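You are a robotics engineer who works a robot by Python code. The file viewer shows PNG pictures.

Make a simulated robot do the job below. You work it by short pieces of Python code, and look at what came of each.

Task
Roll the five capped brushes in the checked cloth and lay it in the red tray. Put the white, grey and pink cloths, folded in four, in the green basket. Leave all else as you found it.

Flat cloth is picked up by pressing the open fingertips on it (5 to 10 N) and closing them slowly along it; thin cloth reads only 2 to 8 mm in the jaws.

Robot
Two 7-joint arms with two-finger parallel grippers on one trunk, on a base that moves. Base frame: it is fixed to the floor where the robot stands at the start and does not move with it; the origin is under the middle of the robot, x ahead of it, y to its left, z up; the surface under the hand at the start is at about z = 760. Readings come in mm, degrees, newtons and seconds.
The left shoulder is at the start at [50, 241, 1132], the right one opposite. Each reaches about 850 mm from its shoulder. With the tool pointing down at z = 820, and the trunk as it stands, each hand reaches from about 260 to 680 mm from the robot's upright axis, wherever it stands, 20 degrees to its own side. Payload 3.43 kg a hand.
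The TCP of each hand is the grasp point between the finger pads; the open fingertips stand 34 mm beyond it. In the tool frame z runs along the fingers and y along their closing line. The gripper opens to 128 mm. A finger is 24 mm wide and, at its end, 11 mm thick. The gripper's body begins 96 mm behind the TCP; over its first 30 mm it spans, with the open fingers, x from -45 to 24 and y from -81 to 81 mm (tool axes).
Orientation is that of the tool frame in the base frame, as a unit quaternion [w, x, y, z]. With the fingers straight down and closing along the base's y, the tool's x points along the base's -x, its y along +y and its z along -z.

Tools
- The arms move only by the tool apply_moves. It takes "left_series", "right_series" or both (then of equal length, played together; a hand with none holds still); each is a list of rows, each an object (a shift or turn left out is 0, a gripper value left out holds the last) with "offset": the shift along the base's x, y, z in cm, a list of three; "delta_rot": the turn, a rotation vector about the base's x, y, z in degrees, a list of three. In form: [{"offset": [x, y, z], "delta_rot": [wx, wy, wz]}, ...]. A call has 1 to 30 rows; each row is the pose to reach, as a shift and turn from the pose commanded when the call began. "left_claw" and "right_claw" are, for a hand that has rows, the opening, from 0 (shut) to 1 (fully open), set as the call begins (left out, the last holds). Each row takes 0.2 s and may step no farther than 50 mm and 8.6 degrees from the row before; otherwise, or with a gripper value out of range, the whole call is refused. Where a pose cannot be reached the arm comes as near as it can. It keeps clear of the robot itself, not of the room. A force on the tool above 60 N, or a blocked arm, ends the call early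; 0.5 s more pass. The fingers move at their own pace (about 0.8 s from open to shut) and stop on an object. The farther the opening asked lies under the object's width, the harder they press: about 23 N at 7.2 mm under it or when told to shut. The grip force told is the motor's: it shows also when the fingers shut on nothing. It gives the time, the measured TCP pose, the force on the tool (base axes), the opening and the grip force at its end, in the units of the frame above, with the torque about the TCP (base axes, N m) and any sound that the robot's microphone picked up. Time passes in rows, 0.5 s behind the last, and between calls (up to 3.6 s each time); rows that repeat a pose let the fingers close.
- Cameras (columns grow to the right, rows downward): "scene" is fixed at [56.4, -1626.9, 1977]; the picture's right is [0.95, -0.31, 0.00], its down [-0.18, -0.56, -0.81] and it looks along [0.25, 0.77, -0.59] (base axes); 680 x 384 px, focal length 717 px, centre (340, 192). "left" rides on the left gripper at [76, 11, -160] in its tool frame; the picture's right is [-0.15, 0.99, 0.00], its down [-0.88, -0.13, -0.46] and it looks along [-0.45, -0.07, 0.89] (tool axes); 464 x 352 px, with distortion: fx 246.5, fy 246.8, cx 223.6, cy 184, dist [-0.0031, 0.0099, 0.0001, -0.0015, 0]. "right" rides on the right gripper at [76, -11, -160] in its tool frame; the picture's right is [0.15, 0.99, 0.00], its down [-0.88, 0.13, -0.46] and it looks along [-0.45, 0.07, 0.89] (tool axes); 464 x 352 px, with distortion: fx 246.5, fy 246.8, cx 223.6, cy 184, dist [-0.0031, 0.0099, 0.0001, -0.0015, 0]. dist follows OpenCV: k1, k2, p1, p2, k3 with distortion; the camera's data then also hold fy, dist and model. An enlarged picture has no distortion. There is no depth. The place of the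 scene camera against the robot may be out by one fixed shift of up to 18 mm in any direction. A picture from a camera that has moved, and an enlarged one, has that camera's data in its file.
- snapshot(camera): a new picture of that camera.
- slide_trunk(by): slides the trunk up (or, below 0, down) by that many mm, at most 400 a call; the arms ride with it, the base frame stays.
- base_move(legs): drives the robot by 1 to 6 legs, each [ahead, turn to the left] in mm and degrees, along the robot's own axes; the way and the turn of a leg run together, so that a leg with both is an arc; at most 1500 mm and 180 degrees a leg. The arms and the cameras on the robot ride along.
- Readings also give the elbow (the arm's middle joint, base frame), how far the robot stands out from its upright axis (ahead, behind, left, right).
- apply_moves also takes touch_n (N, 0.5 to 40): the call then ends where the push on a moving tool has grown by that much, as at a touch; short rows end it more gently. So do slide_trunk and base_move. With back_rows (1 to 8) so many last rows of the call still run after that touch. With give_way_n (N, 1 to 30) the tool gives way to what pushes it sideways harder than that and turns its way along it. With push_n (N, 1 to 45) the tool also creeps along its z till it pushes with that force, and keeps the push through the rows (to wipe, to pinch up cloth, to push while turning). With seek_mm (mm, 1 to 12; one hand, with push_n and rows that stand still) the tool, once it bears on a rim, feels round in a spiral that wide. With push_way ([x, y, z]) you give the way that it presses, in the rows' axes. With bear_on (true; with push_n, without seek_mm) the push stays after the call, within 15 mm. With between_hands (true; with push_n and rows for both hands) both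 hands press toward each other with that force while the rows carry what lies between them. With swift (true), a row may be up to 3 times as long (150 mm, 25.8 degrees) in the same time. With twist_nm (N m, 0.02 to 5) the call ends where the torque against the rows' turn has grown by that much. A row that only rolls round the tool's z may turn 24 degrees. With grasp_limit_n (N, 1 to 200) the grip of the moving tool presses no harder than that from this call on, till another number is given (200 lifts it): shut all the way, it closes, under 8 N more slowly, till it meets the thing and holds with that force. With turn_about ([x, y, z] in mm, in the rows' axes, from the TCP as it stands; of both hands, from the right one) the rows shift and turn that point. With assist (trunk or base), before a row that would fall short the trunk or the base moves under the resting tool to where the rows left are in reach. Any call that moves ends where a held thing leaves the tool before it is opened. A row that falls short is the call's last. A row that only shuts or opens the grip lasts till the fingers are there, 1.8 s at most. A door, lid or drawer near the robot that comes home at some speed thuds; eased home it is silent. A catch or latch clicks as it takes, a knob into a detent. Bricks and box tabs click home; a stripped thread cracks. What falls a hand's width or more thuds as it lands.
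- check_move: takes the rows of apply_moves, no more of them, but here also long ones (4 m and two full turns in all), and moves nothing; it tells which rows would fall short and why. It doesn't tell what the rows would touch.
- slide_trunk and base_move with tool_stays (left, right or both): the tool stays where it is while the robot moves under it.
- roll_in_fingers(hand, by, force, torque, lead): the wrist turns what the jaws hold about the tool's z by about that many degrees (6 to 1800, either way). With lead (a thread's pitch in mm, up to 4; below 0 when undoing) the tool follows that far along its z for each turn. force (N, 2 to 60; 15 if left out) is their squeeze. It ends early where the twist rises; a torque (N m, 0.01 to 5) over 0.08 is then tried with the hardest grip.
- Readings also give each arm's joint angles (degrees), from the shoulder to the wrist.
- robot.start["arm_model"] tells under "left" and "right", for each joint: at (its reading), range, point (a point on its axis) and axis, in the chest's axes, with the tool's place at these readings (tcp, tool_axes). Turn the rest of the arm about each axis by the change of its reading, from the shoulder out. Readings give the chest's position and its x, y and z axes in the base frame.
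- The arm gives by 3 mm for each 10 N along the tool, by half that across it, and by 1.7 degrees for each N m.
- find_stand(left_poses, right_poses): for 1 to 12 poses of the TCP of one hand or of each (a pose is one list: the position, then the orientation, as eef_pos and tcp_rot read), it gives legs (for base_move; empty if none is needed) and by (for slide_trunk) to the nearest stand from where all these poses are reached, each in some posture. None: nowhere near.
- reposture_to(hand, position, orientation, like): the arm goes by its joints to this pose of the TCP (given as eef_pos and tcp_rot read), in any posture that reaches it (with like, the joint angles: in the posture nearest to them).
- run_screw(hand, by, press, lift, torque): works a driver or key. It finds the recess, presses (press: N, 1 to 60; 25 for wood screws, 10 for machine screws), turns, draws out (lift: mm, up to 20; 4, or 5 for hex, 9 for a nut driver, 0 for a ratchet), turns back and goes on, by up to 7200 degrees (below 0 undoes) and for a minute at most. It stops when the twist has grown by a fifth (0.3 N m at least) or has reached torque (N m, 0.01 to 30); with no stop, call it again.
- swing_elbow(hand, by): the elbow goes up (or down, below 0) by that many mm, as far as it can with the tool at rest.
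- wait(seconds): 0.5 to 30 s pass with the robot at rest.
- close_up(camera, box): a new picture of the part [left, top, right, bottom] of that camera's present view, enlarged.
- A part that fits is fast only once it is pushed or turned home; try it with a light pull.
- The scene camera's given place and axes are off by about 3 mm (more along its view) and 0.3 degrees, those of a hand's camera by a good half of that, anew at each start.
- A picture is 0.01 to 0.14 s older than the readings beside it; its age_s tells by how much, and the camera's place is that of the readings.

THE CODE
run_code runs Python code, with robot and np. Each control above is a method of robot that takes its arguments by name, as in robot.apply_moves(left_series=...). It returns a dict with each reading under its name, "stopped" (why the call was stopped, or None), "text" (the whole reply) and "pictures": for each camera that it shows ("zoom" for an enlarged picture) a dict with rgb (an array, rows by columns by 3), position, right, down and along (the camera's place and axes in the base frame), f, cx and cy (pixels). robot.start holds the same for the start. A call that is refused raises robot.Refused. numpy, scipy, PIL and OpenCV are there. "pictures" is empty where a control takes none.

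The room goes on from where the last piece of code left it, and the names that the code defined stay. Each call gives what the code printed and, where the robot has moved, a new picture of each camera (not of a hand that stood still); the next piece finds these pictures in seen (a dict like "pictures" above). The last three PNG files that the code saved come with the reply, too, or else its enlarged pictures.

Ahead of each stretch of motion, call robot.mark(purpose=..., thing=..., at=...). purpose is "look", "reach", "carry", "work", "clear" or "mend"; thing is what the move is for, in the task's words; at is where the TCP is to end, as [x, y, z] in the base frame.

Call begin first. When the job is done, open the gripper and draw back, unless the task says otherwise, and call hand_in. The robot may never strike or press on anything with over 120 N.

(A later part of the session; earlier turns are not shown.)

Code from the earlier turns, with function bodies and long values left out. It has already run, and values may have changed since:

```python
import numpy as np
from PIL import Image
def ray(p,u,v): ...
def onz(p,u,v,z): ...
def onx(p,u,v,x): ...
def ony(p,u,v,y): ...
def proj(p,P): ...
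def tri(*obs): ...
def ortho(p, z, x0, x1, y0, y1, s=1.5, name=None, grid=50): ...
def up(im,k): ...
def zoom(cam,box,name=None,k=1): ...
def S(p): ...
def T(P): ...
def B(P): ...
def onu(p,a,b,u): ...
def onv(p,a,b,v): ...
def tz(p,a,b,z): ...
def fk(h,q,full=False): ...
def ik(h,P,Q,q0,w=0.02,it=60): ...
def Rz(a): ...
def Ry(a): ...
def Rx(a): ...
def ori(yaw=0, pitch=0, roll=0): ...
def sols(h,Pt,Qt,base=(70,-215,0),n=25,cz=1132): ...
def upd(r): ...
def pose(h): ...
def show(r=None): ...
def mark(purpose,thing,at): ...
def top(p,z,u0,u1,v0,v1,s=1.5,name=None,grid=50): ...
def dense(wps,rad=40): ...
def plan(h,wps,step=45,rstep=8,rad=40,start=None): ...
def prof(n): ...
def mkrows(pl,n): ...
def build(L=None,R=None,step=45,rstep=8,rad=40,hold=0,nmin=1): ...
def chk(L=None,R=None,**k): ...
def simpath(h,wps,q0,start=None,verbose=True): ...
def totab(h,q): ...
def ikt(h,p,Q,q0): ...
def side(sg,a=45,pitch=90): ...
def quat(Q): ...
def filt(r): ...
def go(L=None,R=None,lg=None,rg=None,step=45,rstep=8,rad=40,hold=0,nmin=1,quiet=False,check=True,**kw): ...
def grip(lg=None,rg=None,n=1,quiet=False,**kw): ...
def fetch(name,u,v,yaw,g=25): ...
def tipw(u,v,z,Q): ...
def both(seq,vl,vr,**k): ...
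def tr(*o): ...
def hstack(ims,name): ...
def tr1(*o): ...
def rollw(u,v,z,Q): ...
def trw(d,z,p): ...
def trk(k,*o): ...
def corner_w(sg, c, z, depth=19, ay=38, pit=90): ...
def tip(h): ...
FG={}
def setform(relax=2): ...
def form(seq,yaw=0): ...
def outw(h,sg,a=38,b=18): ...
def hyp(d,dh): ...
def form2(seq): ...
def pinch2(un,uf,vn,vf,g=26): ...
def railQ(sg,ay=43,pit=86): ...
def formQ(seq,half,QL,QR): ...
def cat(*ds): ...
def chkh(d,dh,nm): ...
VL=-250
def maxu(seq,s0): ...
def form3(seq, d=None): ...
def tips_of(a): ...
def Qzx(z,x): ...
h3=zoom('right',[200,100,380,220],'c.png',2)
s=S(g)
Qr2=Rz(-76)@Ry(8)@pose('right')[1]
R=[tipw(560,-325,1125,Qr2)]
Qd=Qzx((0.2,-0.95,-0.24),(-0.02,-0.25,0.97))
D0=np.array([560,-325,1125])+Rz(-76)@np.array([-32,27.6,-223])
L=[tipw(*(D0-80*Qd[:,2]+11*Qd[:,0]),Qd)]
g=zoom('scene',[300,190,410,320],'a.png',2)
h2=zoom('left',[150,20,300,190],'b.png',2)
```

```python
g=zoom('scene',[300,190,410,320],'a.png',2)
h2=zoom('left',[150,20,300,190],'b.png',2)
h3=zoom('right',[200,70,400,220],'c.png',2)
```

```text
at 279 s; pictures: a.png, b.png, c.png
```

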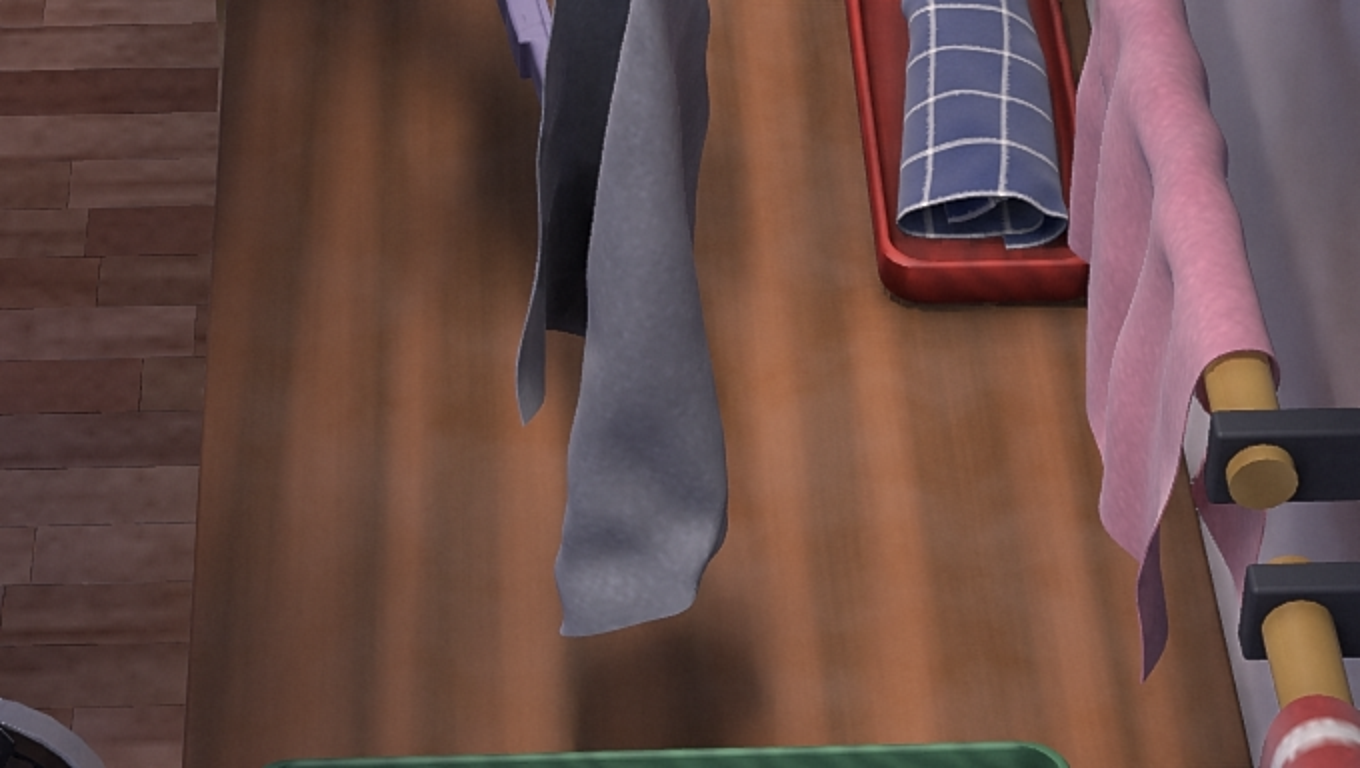

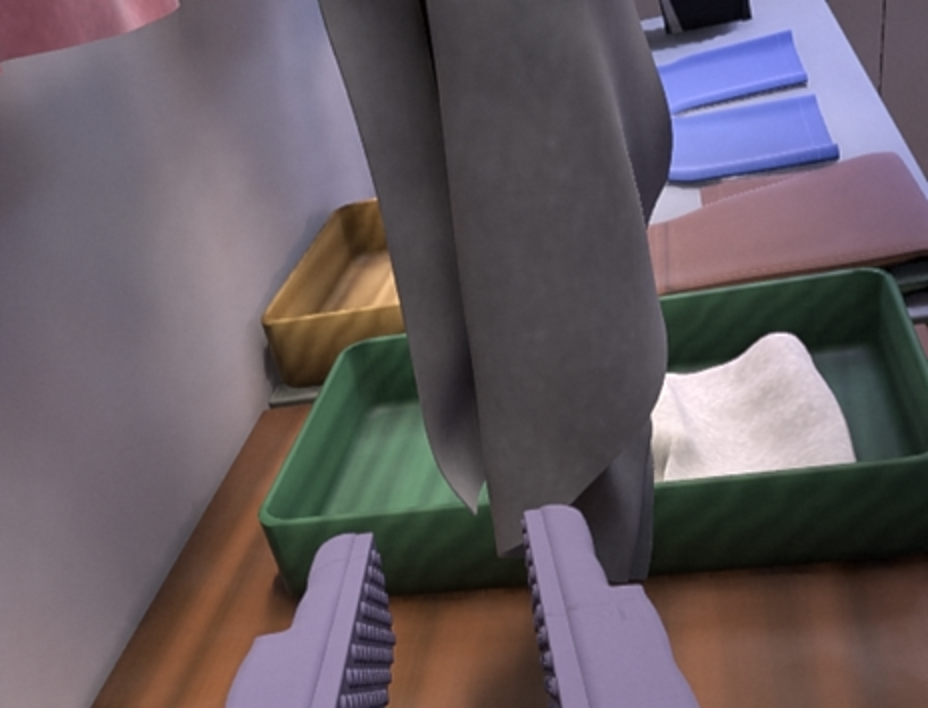

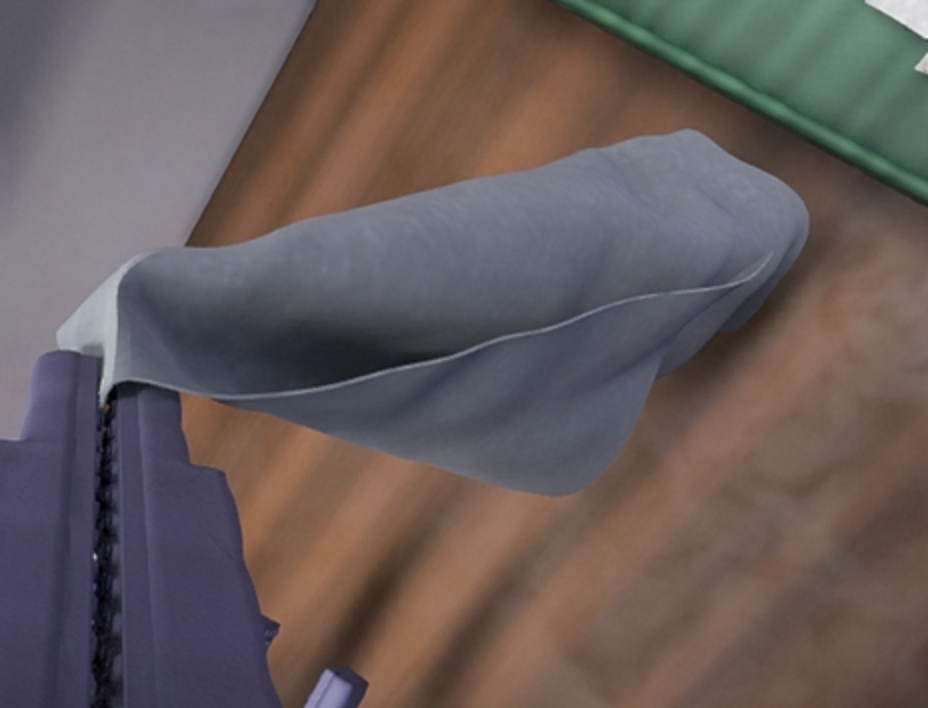

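```python
upd(robot.wait(seconds=1.5))
g=zoom('scene',[300,160,410,320],'a.png',2)
h2=zoom('left',[150,0,300,190],'b.png',2)
h3=zoom('right',[200,70,400,220],'c.png',2)
def ray_t(p,a,b):
    d=np.array(p['along'])+np.array(p['right'])*(a-p['cx'])/p['f']+np.array(p['down'])*(b-p['cy'])/p['f']
    return T(np.array(p['position'],float)),T(d/np.linalg.norm(d))
def on_sphere(p,a,b,c,R):
    o,d=ray_t(p,a,b); bq=d@(o-c); disc=bq*bq-((o-c)@(o-c)-R*R)
    if disc<0: return ('miss',o-bq*d,np.linalg.norm(o-bq*d-c))
    return o+d*(-bq-np.sqrt(disc)),o+d*(-bq+np.sqrt(disc))
```

```text
at 281 s; pictures: scene, a.png, b.png, c.png
```

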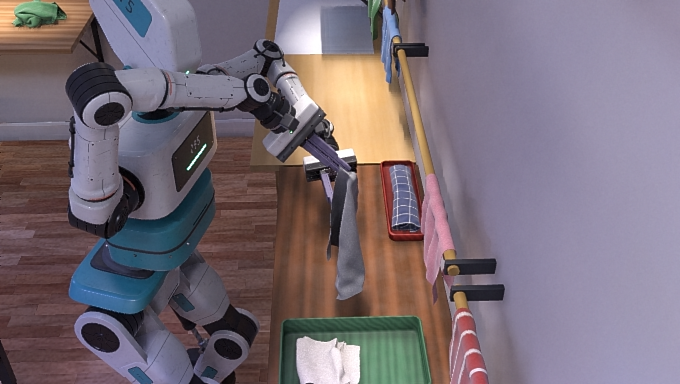

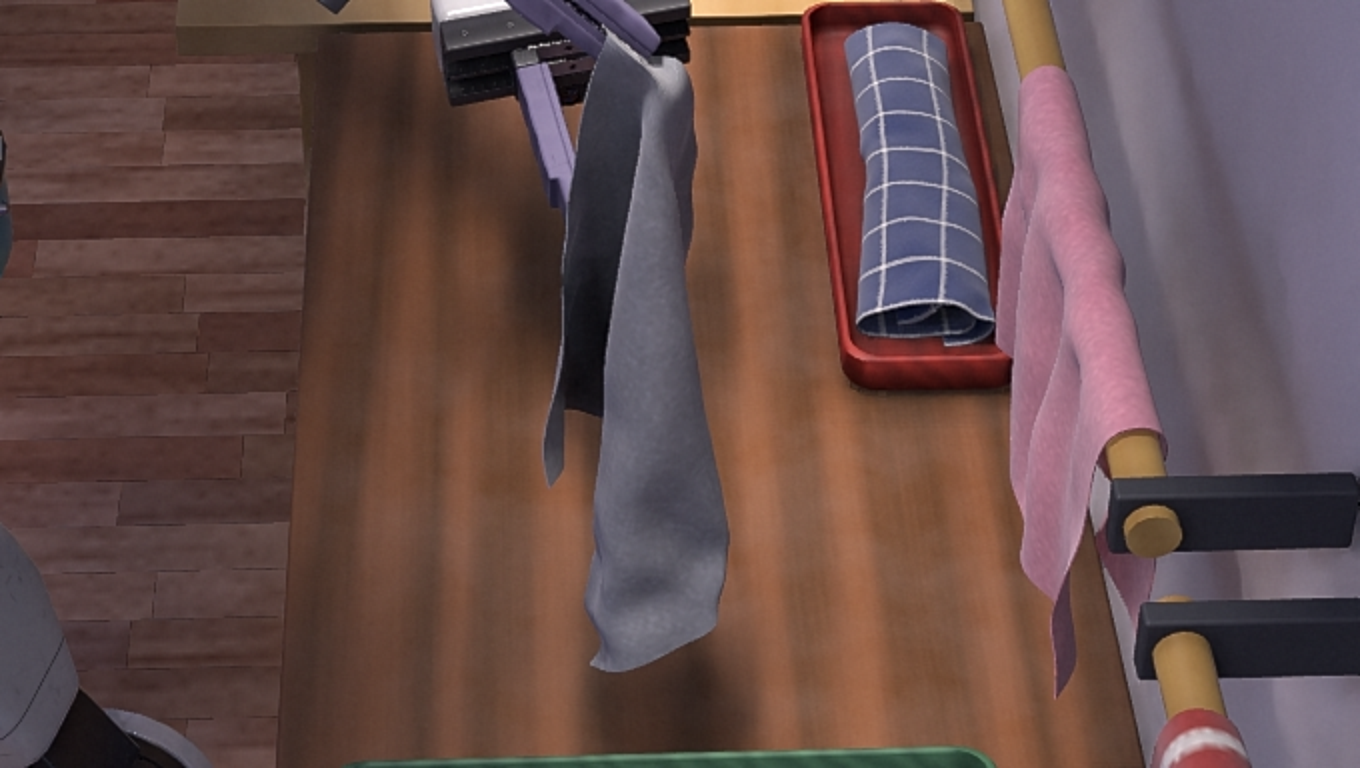

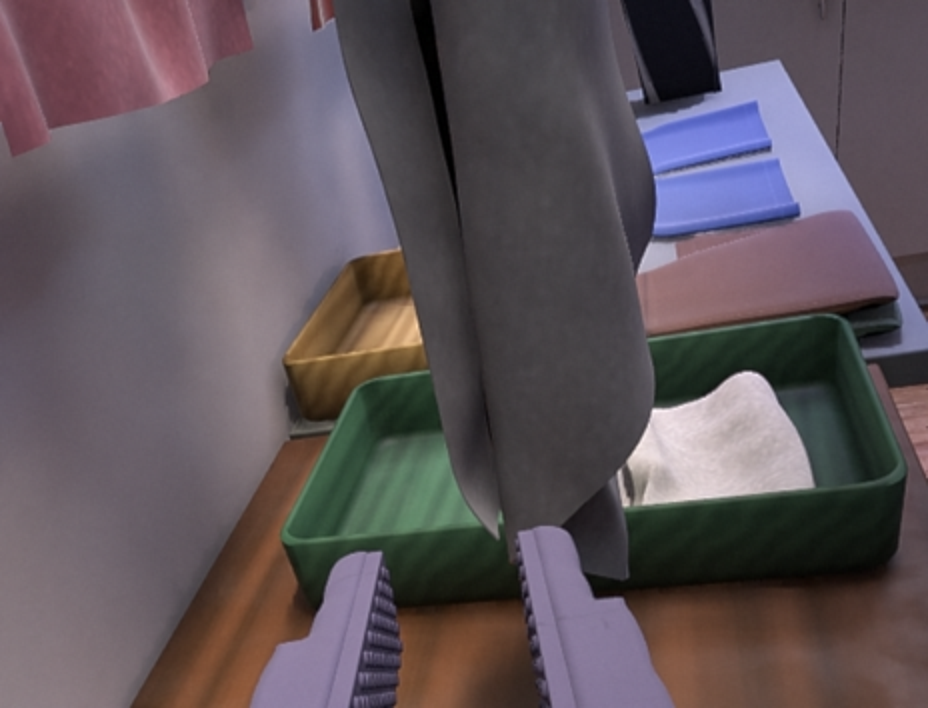

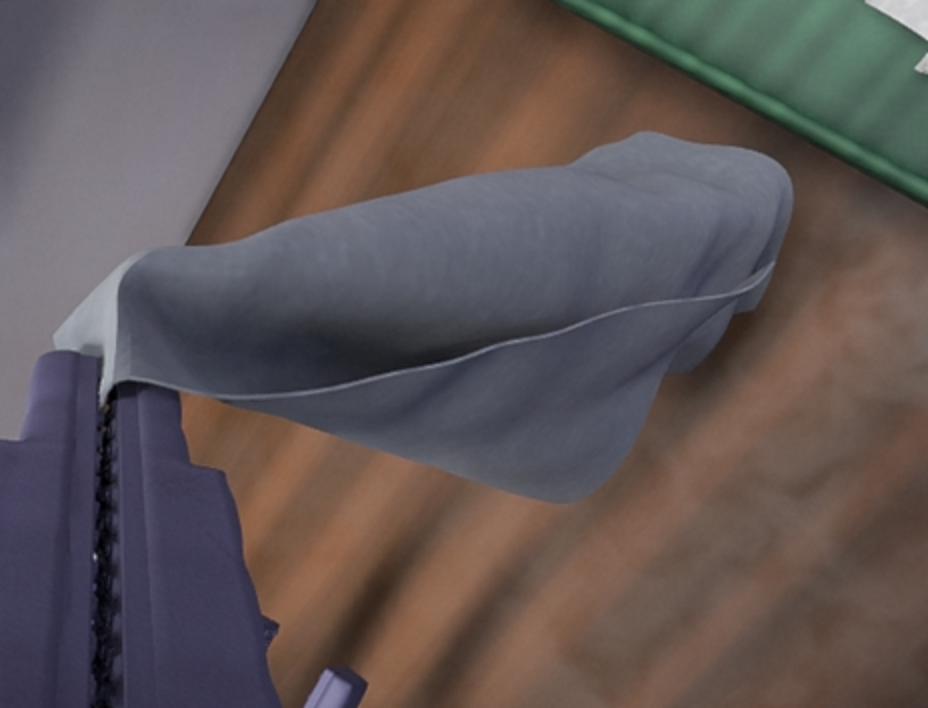

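```python
c=tip('right'); s=S(g)
for R_ in(222,227,232): print(R_,on_sphere(h2,499/2,540/2,c,R_))
print('flare apex',on_sphere(h3,565/2,503/2,c,221))
for P in [np.array([545,-290,908.]),np.array([530,-290,908.])]:
    print(proj(h2,B(P)),proj(h3,B(P)))
print('B',tr((s,552,487),(h3,775,262)))
print([onv(h2,x/2,y/2,-300).round(0).tolist() for x,y in[(499,540),(455,475),(425,340),(385,190),(500,500),(510,570),(654,400)]])
```

```text
222 (array([ 537.9, -159.3,  979.6]), array([ 563.1, -263.9,  911.8]))
227 (array([ 534.7, -146.4,  988. ]), array([ 566.2, -276.8,  903.5]))
232 (array([ 532.1, -135.4,  995.1]), array([ 568.9, -287.8,  896.4]))
flare apex (array([ 456.4, -410.6, 1300.6]), array([ 530.4, -305.9,  907. ]))
[285.8 247.7] [249.5 256.1]
[311.5 245. ] [267.2 270.5]
B (array([ 520.6, -398.6,  941.2]), [1.5, 1.5])
[[572.0, -300.0, 888.0], [581.0, -300.0, 914.0], [580.0, -300.0, 956.0], [582.0, -300.0, 995.0], [569.0, -300.0, 903.0], [570.0, -300.0, 876.0], [520.0, -300.0, 930.0]]
at 281 s; pictures: none, as the robot has not moved
```

```python
D=np.array([566.2,-277,903.5]); Qd=Qzx((0.3,-0.93,-0.2),(0.0,-0.2,0.98))
hA=h2
r=go(L=[tipw(*(D-12*Qd[:,2]+11*Qd[:,0]+np.array([2,0,0])),Qd)],step=22)
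h2=zoom('left',[160,40,300,200],'b.png',2)
g=zoom('scene',[300,160,410,320],'a.png',2)
h3=zoom('right',[200,70,400,220],'c.png',2)
```

```text
t 282.2 stopped: None
left [ 554.2 -235.8  923.3] z [0.3, -0.93, -0.2] x [0.0, -0.21, 0.98] gap 27.7 grip 0.0 F [ 0.1 -1.3  1.4] q [45, 68, -73, 125, -3, -1, -118]
right [ 537.3 -327.9 1150. ] z [0.67, 0.07, -0.74] x [0.28, -0.95, 0.16] gap 1.9 grip 22.5 F [-0.6  2.6  1.2] q [164, 13, -131, 113, -61, 37, 136]
at 282 s; pictures: scene, left, b.png, a.png, c.png
```

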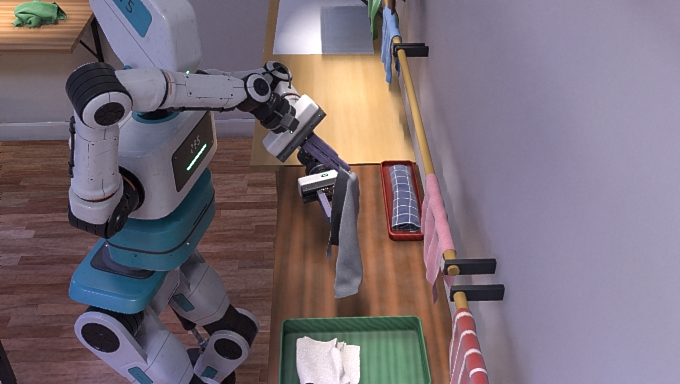

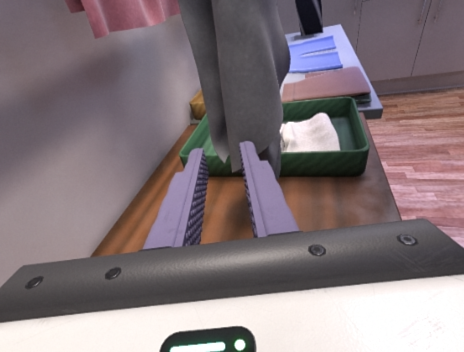

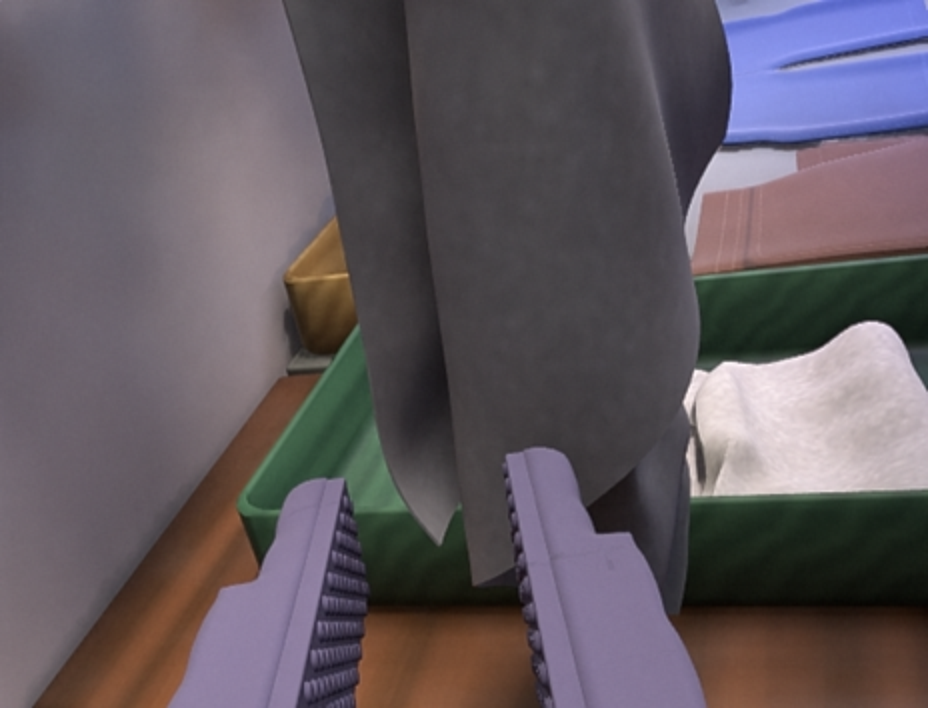

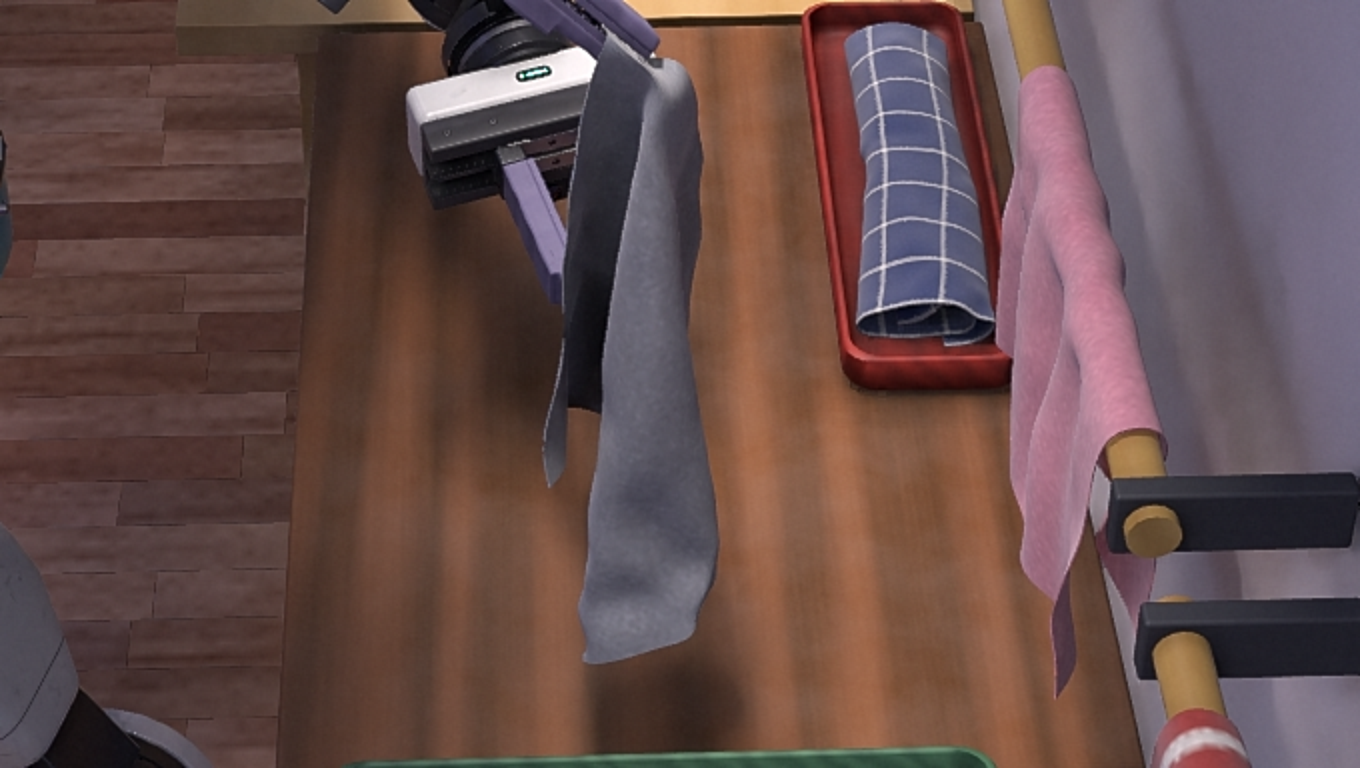

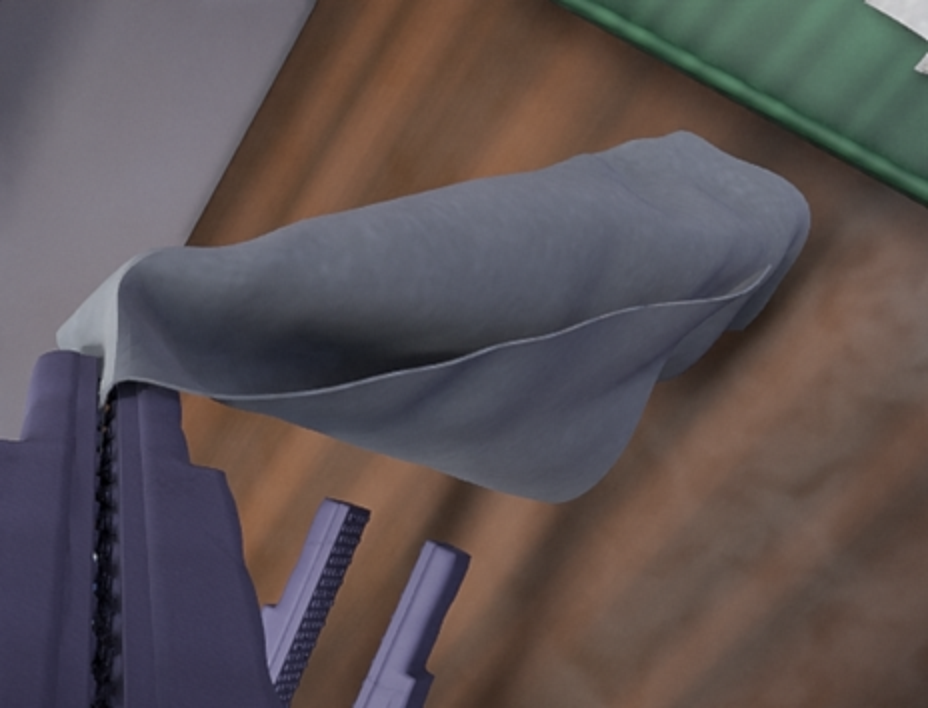

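```python
print('D',tr((hA,499,540),(h2,440,546)))
print('fold bottom',tr((hA,512,578),(h2,473,585)))
o,d=ray_t(h2,440/2,546/2)
for t in range(200,300,10):
    P=o+d*t; print(P.round(0),np.linalg.norm(P-c).round(0),(2*proj(h3,B(P))).round(0))
```

```text
D (array([ 563.2, -263.2,  913.8]), [1.3, 1.3])
fold bottom (array([ 567.5, -286.6,  885.2]), [2.3, 2.3])
[ 562. -259.  918.] 217.0 [397. 553.]
[ 565. -267.  913.] 220.0 [409. 529.]
[ 568. -274.  907.] 224.0 [421. 504.]
[ 571. -282.  902.] 228.0 [434. 481.]
[ 575. -290.  896.] 232.0 [446. 457.]
[ 578. -297.  891.] 237.0 [458. 434.]
[ 581. -305.  885.] 241.0 [469. 410.]
[ 584. -313.  880.] 247.0 [481. 387.]
[ 588. -321.  874.] 252.0 [493. 365.]
[ 591. -328.  869.] 258.0 [504. 342.]
at 282 s; pictures: none, as the robot has not moved
```

```python
D=np.array([574,-289,897.5]); Qd=Qzx((0.25,-0.95,-0.18),(0.08,-0.18,0.98))
tg=D+19*Qd[:,2]+11*Qd[:,0]+np.array([2,0,0])
r=go(L=[tipw(*(tg-25*Qd[:,2]),Qd),tipw(*tg,Qd)],step=14,rad=8)
h2=zoom('left',[160,60,300,220],'b.png',2)
g=zoom('scene',[300,160,410,320],'a.png',2)
h3=zoom('right',[200,70,400,220],'c.png',2)
```

```text
t 283.5 stopped: None
left [ 573.3 -277.1  910.8] z [0.25, -0.95, -0.18] x [0.07, -0.16, 0.98] gap 27.7 grip 0.1 F [ 0.6 -1.6  1.2] q [51, 58, -79, 115, -2, 2, -115]
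right [ 537.4 -328.  1150. ] z [0.67, 0.07, -0.74] x [0.28, -0.95, 0.16] gap 1.9 grip 23.4 F [-0.4  2.   0.9] q [164, 13, -131, 113, -61, 37, 136]
at 285 s; pictures: scene, left, b.png, a.png, c.png
```

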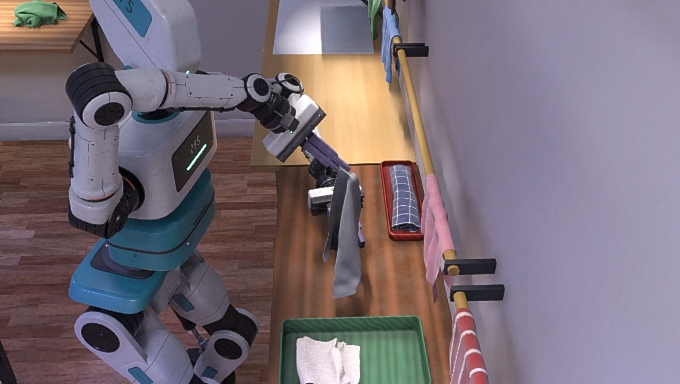

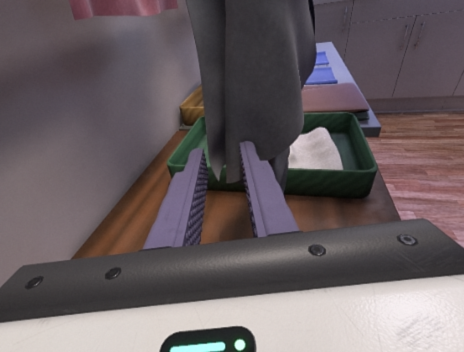

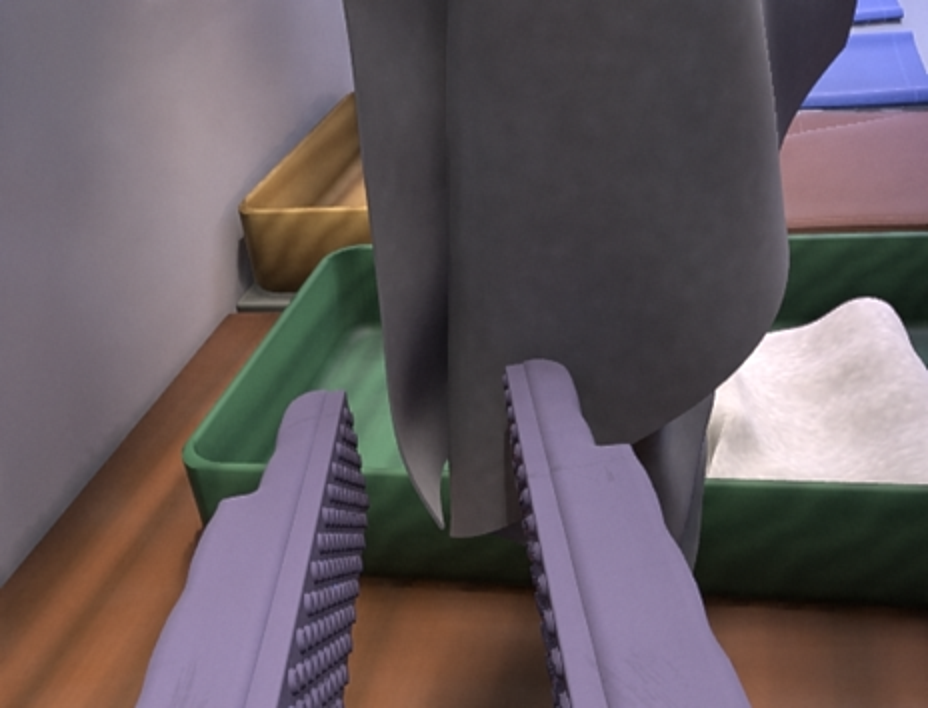

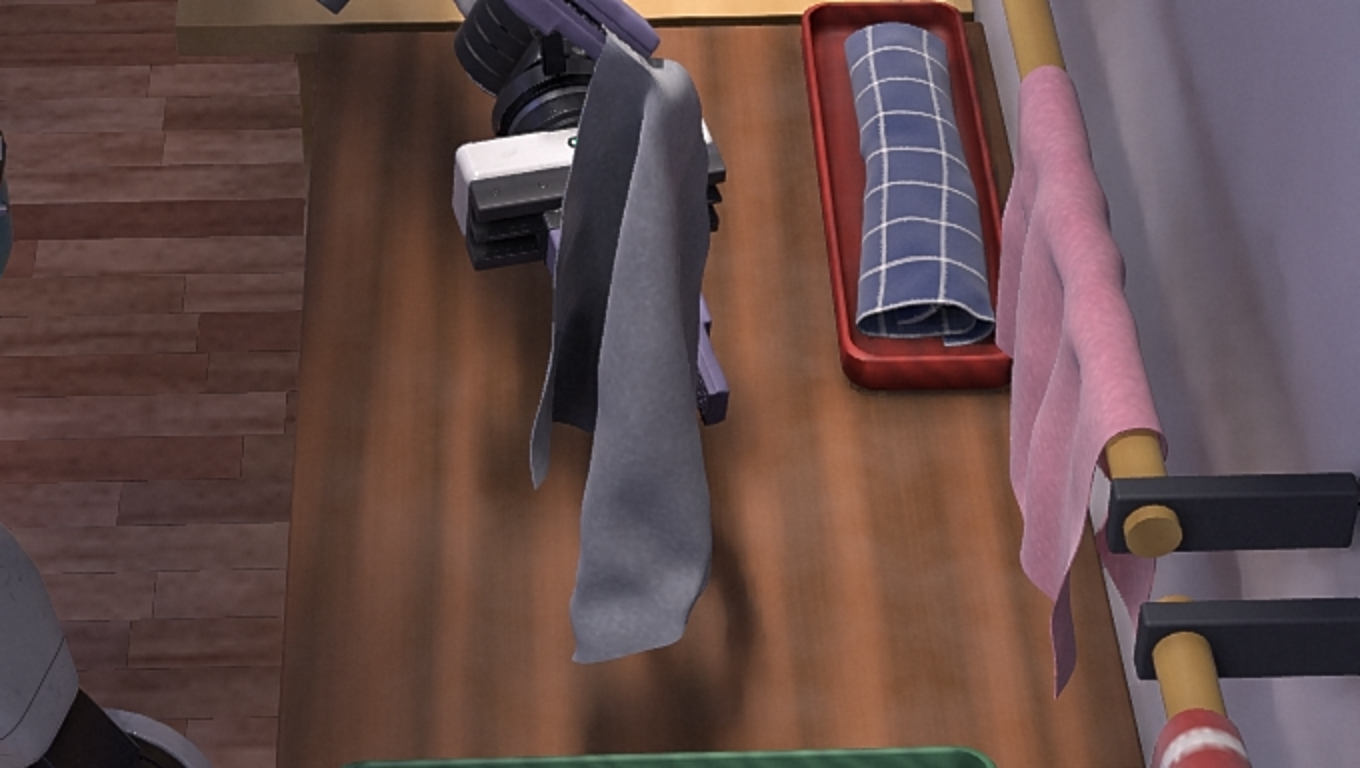

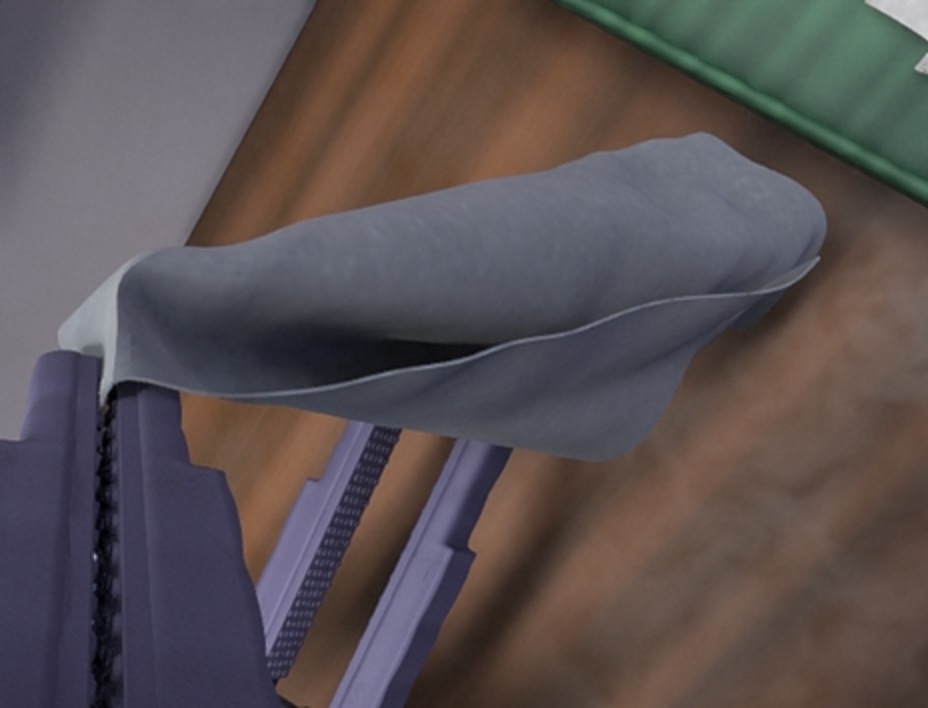

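```python
o,d=ray_t(h2,444/2,529/2); tl=tip('left'); Ql=pose('left')[1]
for t in range(190,280,10):
    P=o+d*t; print(P.round(0),'R',np.linalg.norm(P-c).round(0),'tool',(Ql.T@(P-tl)).round(0),(2*proj(h3,B(P))).round(0),(2*proj(S(g),B(P))).round(0))
h2b=zoom('left',[170,0,330,200],'b.png',2)
print(h2b['f'])
import cv2
im=h2b['rgb'].astype(float); im=np.clip((im-30)*2.4,0,255).astype(np.uint8); Image.fromarray(up(im,2)).save('b.png')
```

```text
[ 576. -285.  902.] R 227.0 tool [ -7.  -0. -24.] [430. 466.] [664. 388.]
[ 578. -293.  896.] R 232.0 tool [-12.  -1. -15.] [444. 443.] [670. 408.]
[ 581. -301.  890.] R 237.0 tool [-16.  -1.  -6.] [458. 421.] [676. 427.]
[ 583. -308.  884.] R 243.0 tool [-20.  -2.   3.] [472. 400.] [682. 447.]
[ 586. -316.  878.] R 248.0 tool [-25.  -2.  12.] [486. 378.] [688. 467.]
[ 588. -324.  872.] R 254.0 tool [-29.  -3.  21.] [499. 356.] [693. 486.]
[ 591. -332.  867.] R 260.0 tool [-33.  -4.  30.] [513. 335.] [699. 506.]
[ 593. -339.  861.] R 267.0 tool [-38.  -4.  39.] [526. 314.] [705. 526.]
[ 596. -347.  855.] R 274.0 tool [-42.  -5.  48.] [539. 293.] [711. 546.]
437.7
at 286 s; pictures: b.png
```

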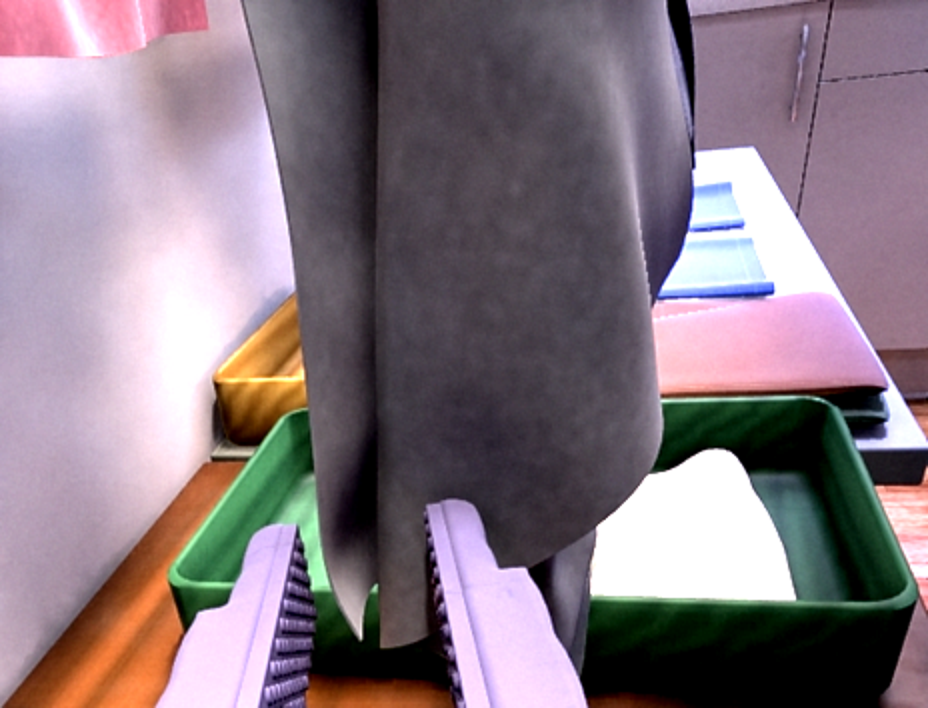

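```python
tg2=tg+7*Qd[:,2]-4*Qd[:,0]+np.array([2,0,0])
go(L=[tipw(*tg2,Qd)],step=8,quiet=True)
h2=zoom('left',[160,60,300,220],'a.png',2)
grip(lg=0,n=3)
h2=zoom('left',[160,60,300,220],'b.png',2)
h3=zoom('right',[200,70,400,220],'c.png',2)
```

```text
t 287.7 stopped: None
left [ 576.6 -282.8  906.4] z [0.25, -0.95, -0.18] x [0.08, -0.17, 0.98] gap 1.5 grip 22.9 F [ 1.  -0.7  0.9] q [52, 57, -79, 114, -2, 2, -115]
right [ 537.3 -328.  1150.1] z [0.67, 0.07, -0.74] x [0.28, -0.95, 0.16] gap 1.9 grip 22.6 F [-0.4  2.   1. ] q [164, 13, -131, 113, -61, 37, 136]
at 288 s; pictures: scene, left, a.png, b.png, c.png
```

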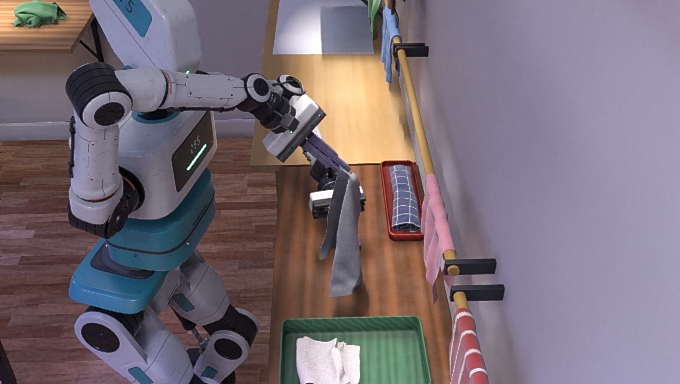

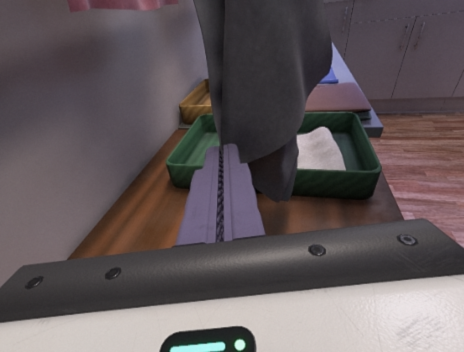

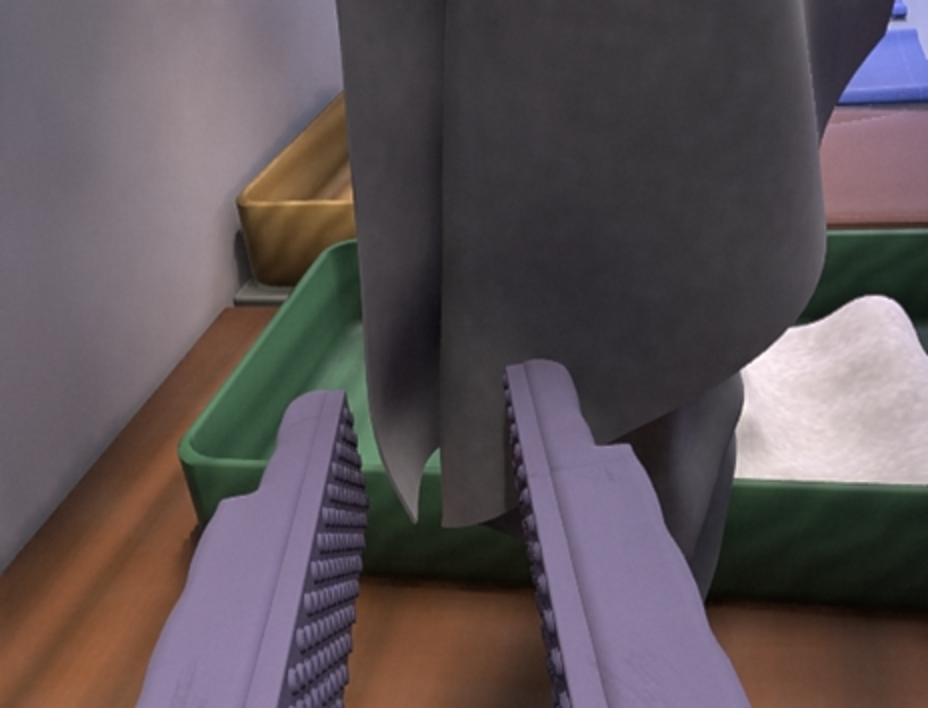

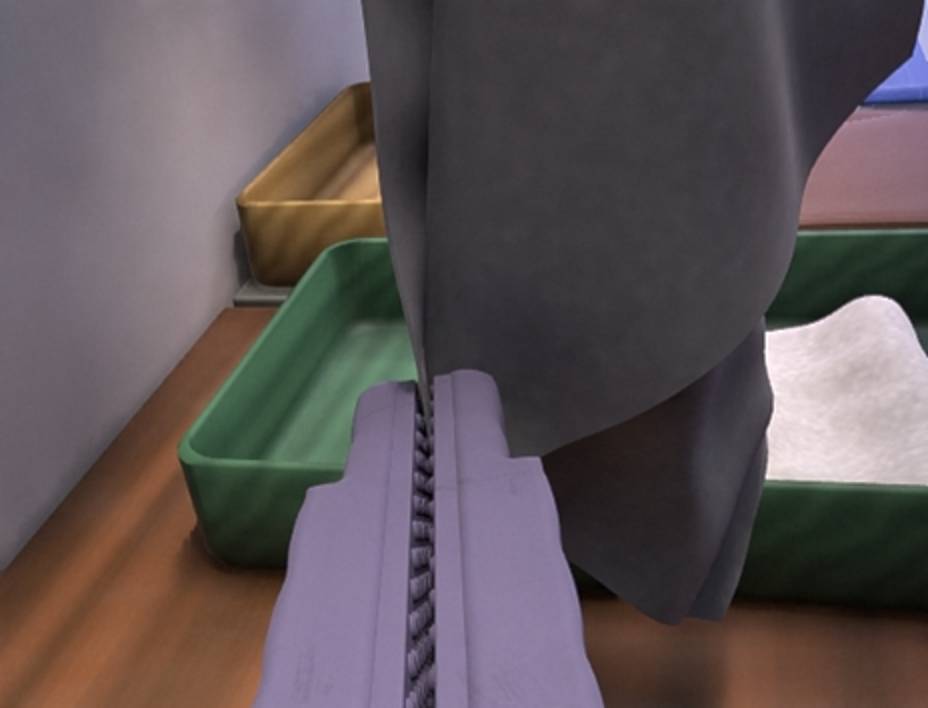

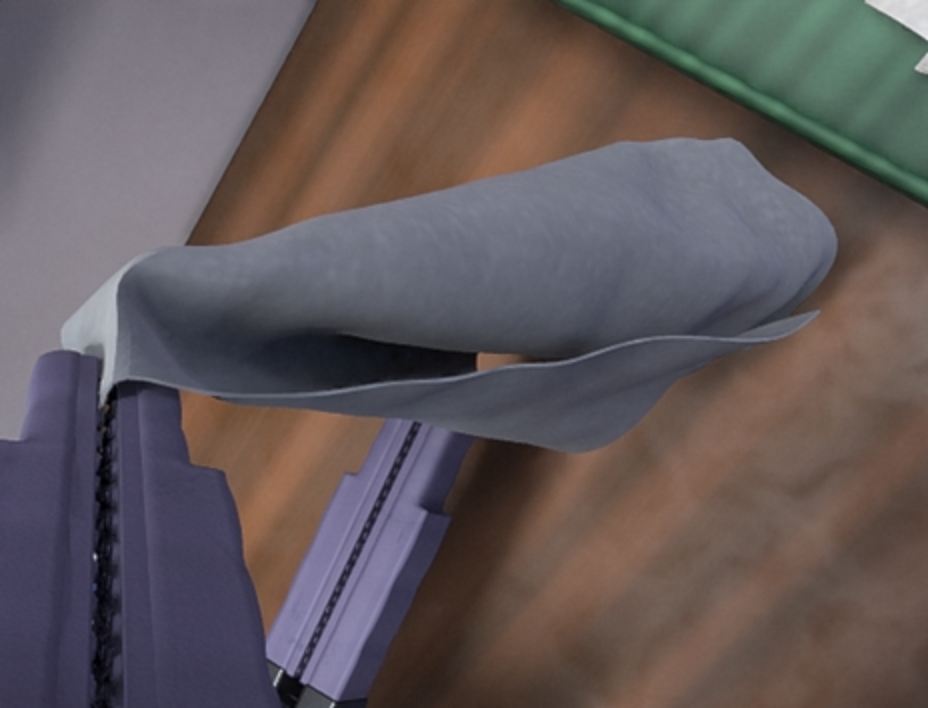

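```python
def QL2(dip,yaw=-15): return Rz(yaw)@Qzx((np.cos(np.radians(dip)),0,-np.sin(np.radians(dip))),(0,-1,0))
HG=110
def formg(seq):
    return dict(L=[tipw(u,v+HG,z+dz,QL2(dip)) for u,v,z,rot,dip,dz in seq],R=[tipw(u,v-HG,z,Ry(rot)@FG['QR']) for u,v,z,rot,dip,dz in seq])
Qmid=Qzx((0.27,-0.72,-0.62),(-0.1,-0.66,0.72))
f1=formg([(445,VL,1050,80,78,0)])
L=[tipw(570,-235,960,Qmid),tipw(505,-162,1048,QL2(80,-25))]+f1['L']
R=[tipw(545,-332,1128,Rz(-48)@Ry(78)@FG['QR']),tipw(490,-352,1095,Rz(-15)@Ry(78)@FG['QR'])]+f1['R']
a=build(L,R,35,7,40,0,1); t_=tips_of(a); print(np.linalg.norm(t_['left']-t_['right'],axis=1).round(0))
f2=formg([(420,VL,1016,82,80,0),(442,VL,995,82,80,0),(487,VL,972,83,80,0),(570,VL,882,83,78,0),(538,VL,850,83,72,0),(484,VL,802,83,64,-2),(466,VL,776,83,60,-3)])
chk(L=L,R=R,step=35,rstep=7)
chk(L=L+f2['L'],R=R+f2['R'],step=70,rstep=14)
```

```text
[221. 212. 204. 198. 192. 188. 185. 182. 180. 180. 182. 187. 193. 204. 214. 220.]
rows 16
every row is in reach
rows 14
left hand would fall short: row 13, 14 (row 13: joint 4 at its end (1 is at the shoulder); short by 8.0 mm and 1.0 degrees; the last pose is in reach with the trunk moved by 50.0 mm; with assist the robot looks for a place from which the rows are in reach)
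at 288 s; pictures: scene
```

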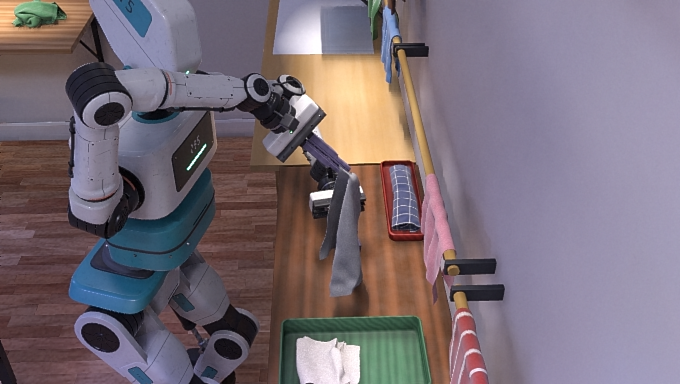

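```python
mark('mend','grey cloth: spread it out again',(445,VL,1075))
r=go(L=L,R=R,step=35,rstep=7)
g=zoom('scene',[250,160,400,320],'a.png',2)
```

```text
t 293.2 stopped: None
left [ 438.3 -137.6 1082.9] z [0.2, -0.05, -0.98] x [-0.26, -0.97, 0.0] gap 1.5 grip 22.9 F [ 0.6 -0.2  0. ] q [116, 44, -74, 129, -65, 103, 0]
right [ 442.5 -382.  1075.2] z [0.06, 0.67, -0.74] x [0.99, 0.05, 0.12] gap 1.9 grip 22.9 F [ 3.6  1.6 -1.4] q [116, 53, -100, 110, -40, 66, 31]
at 293 s; pictures: scene, right, left, a.png
```

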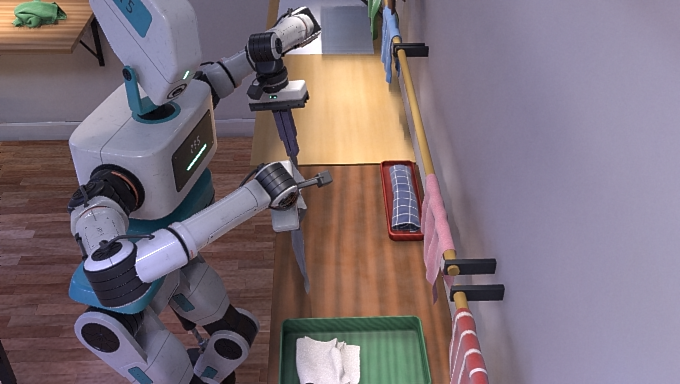

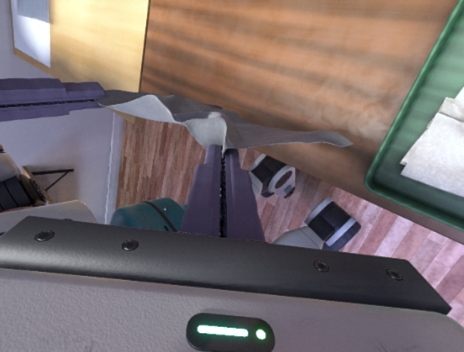

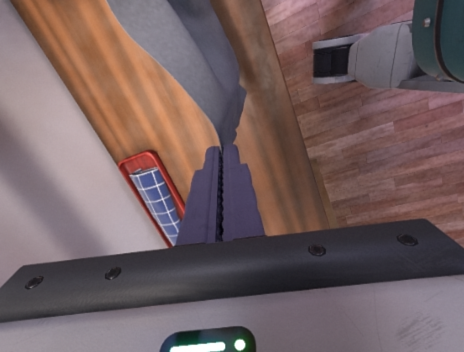

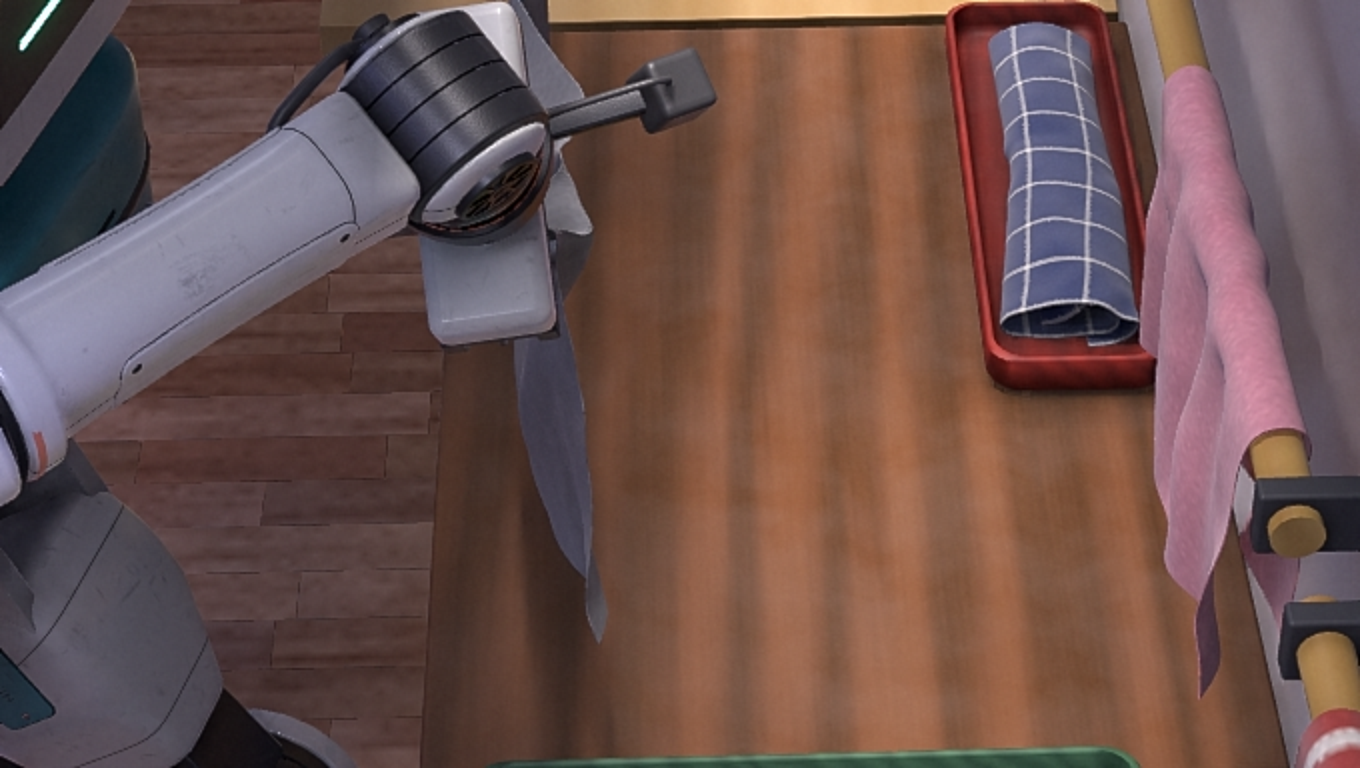

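```python
h3=zoom('right',[80,70,370,200],'c.png',2)
h2=zoom('left',[90,0,290,170],'b.png',2)
g=zoom('scene',[250,150,400,310],'a.png',2)
```

```text
at 295 s; pictures: c.png, b.png, a.png
```

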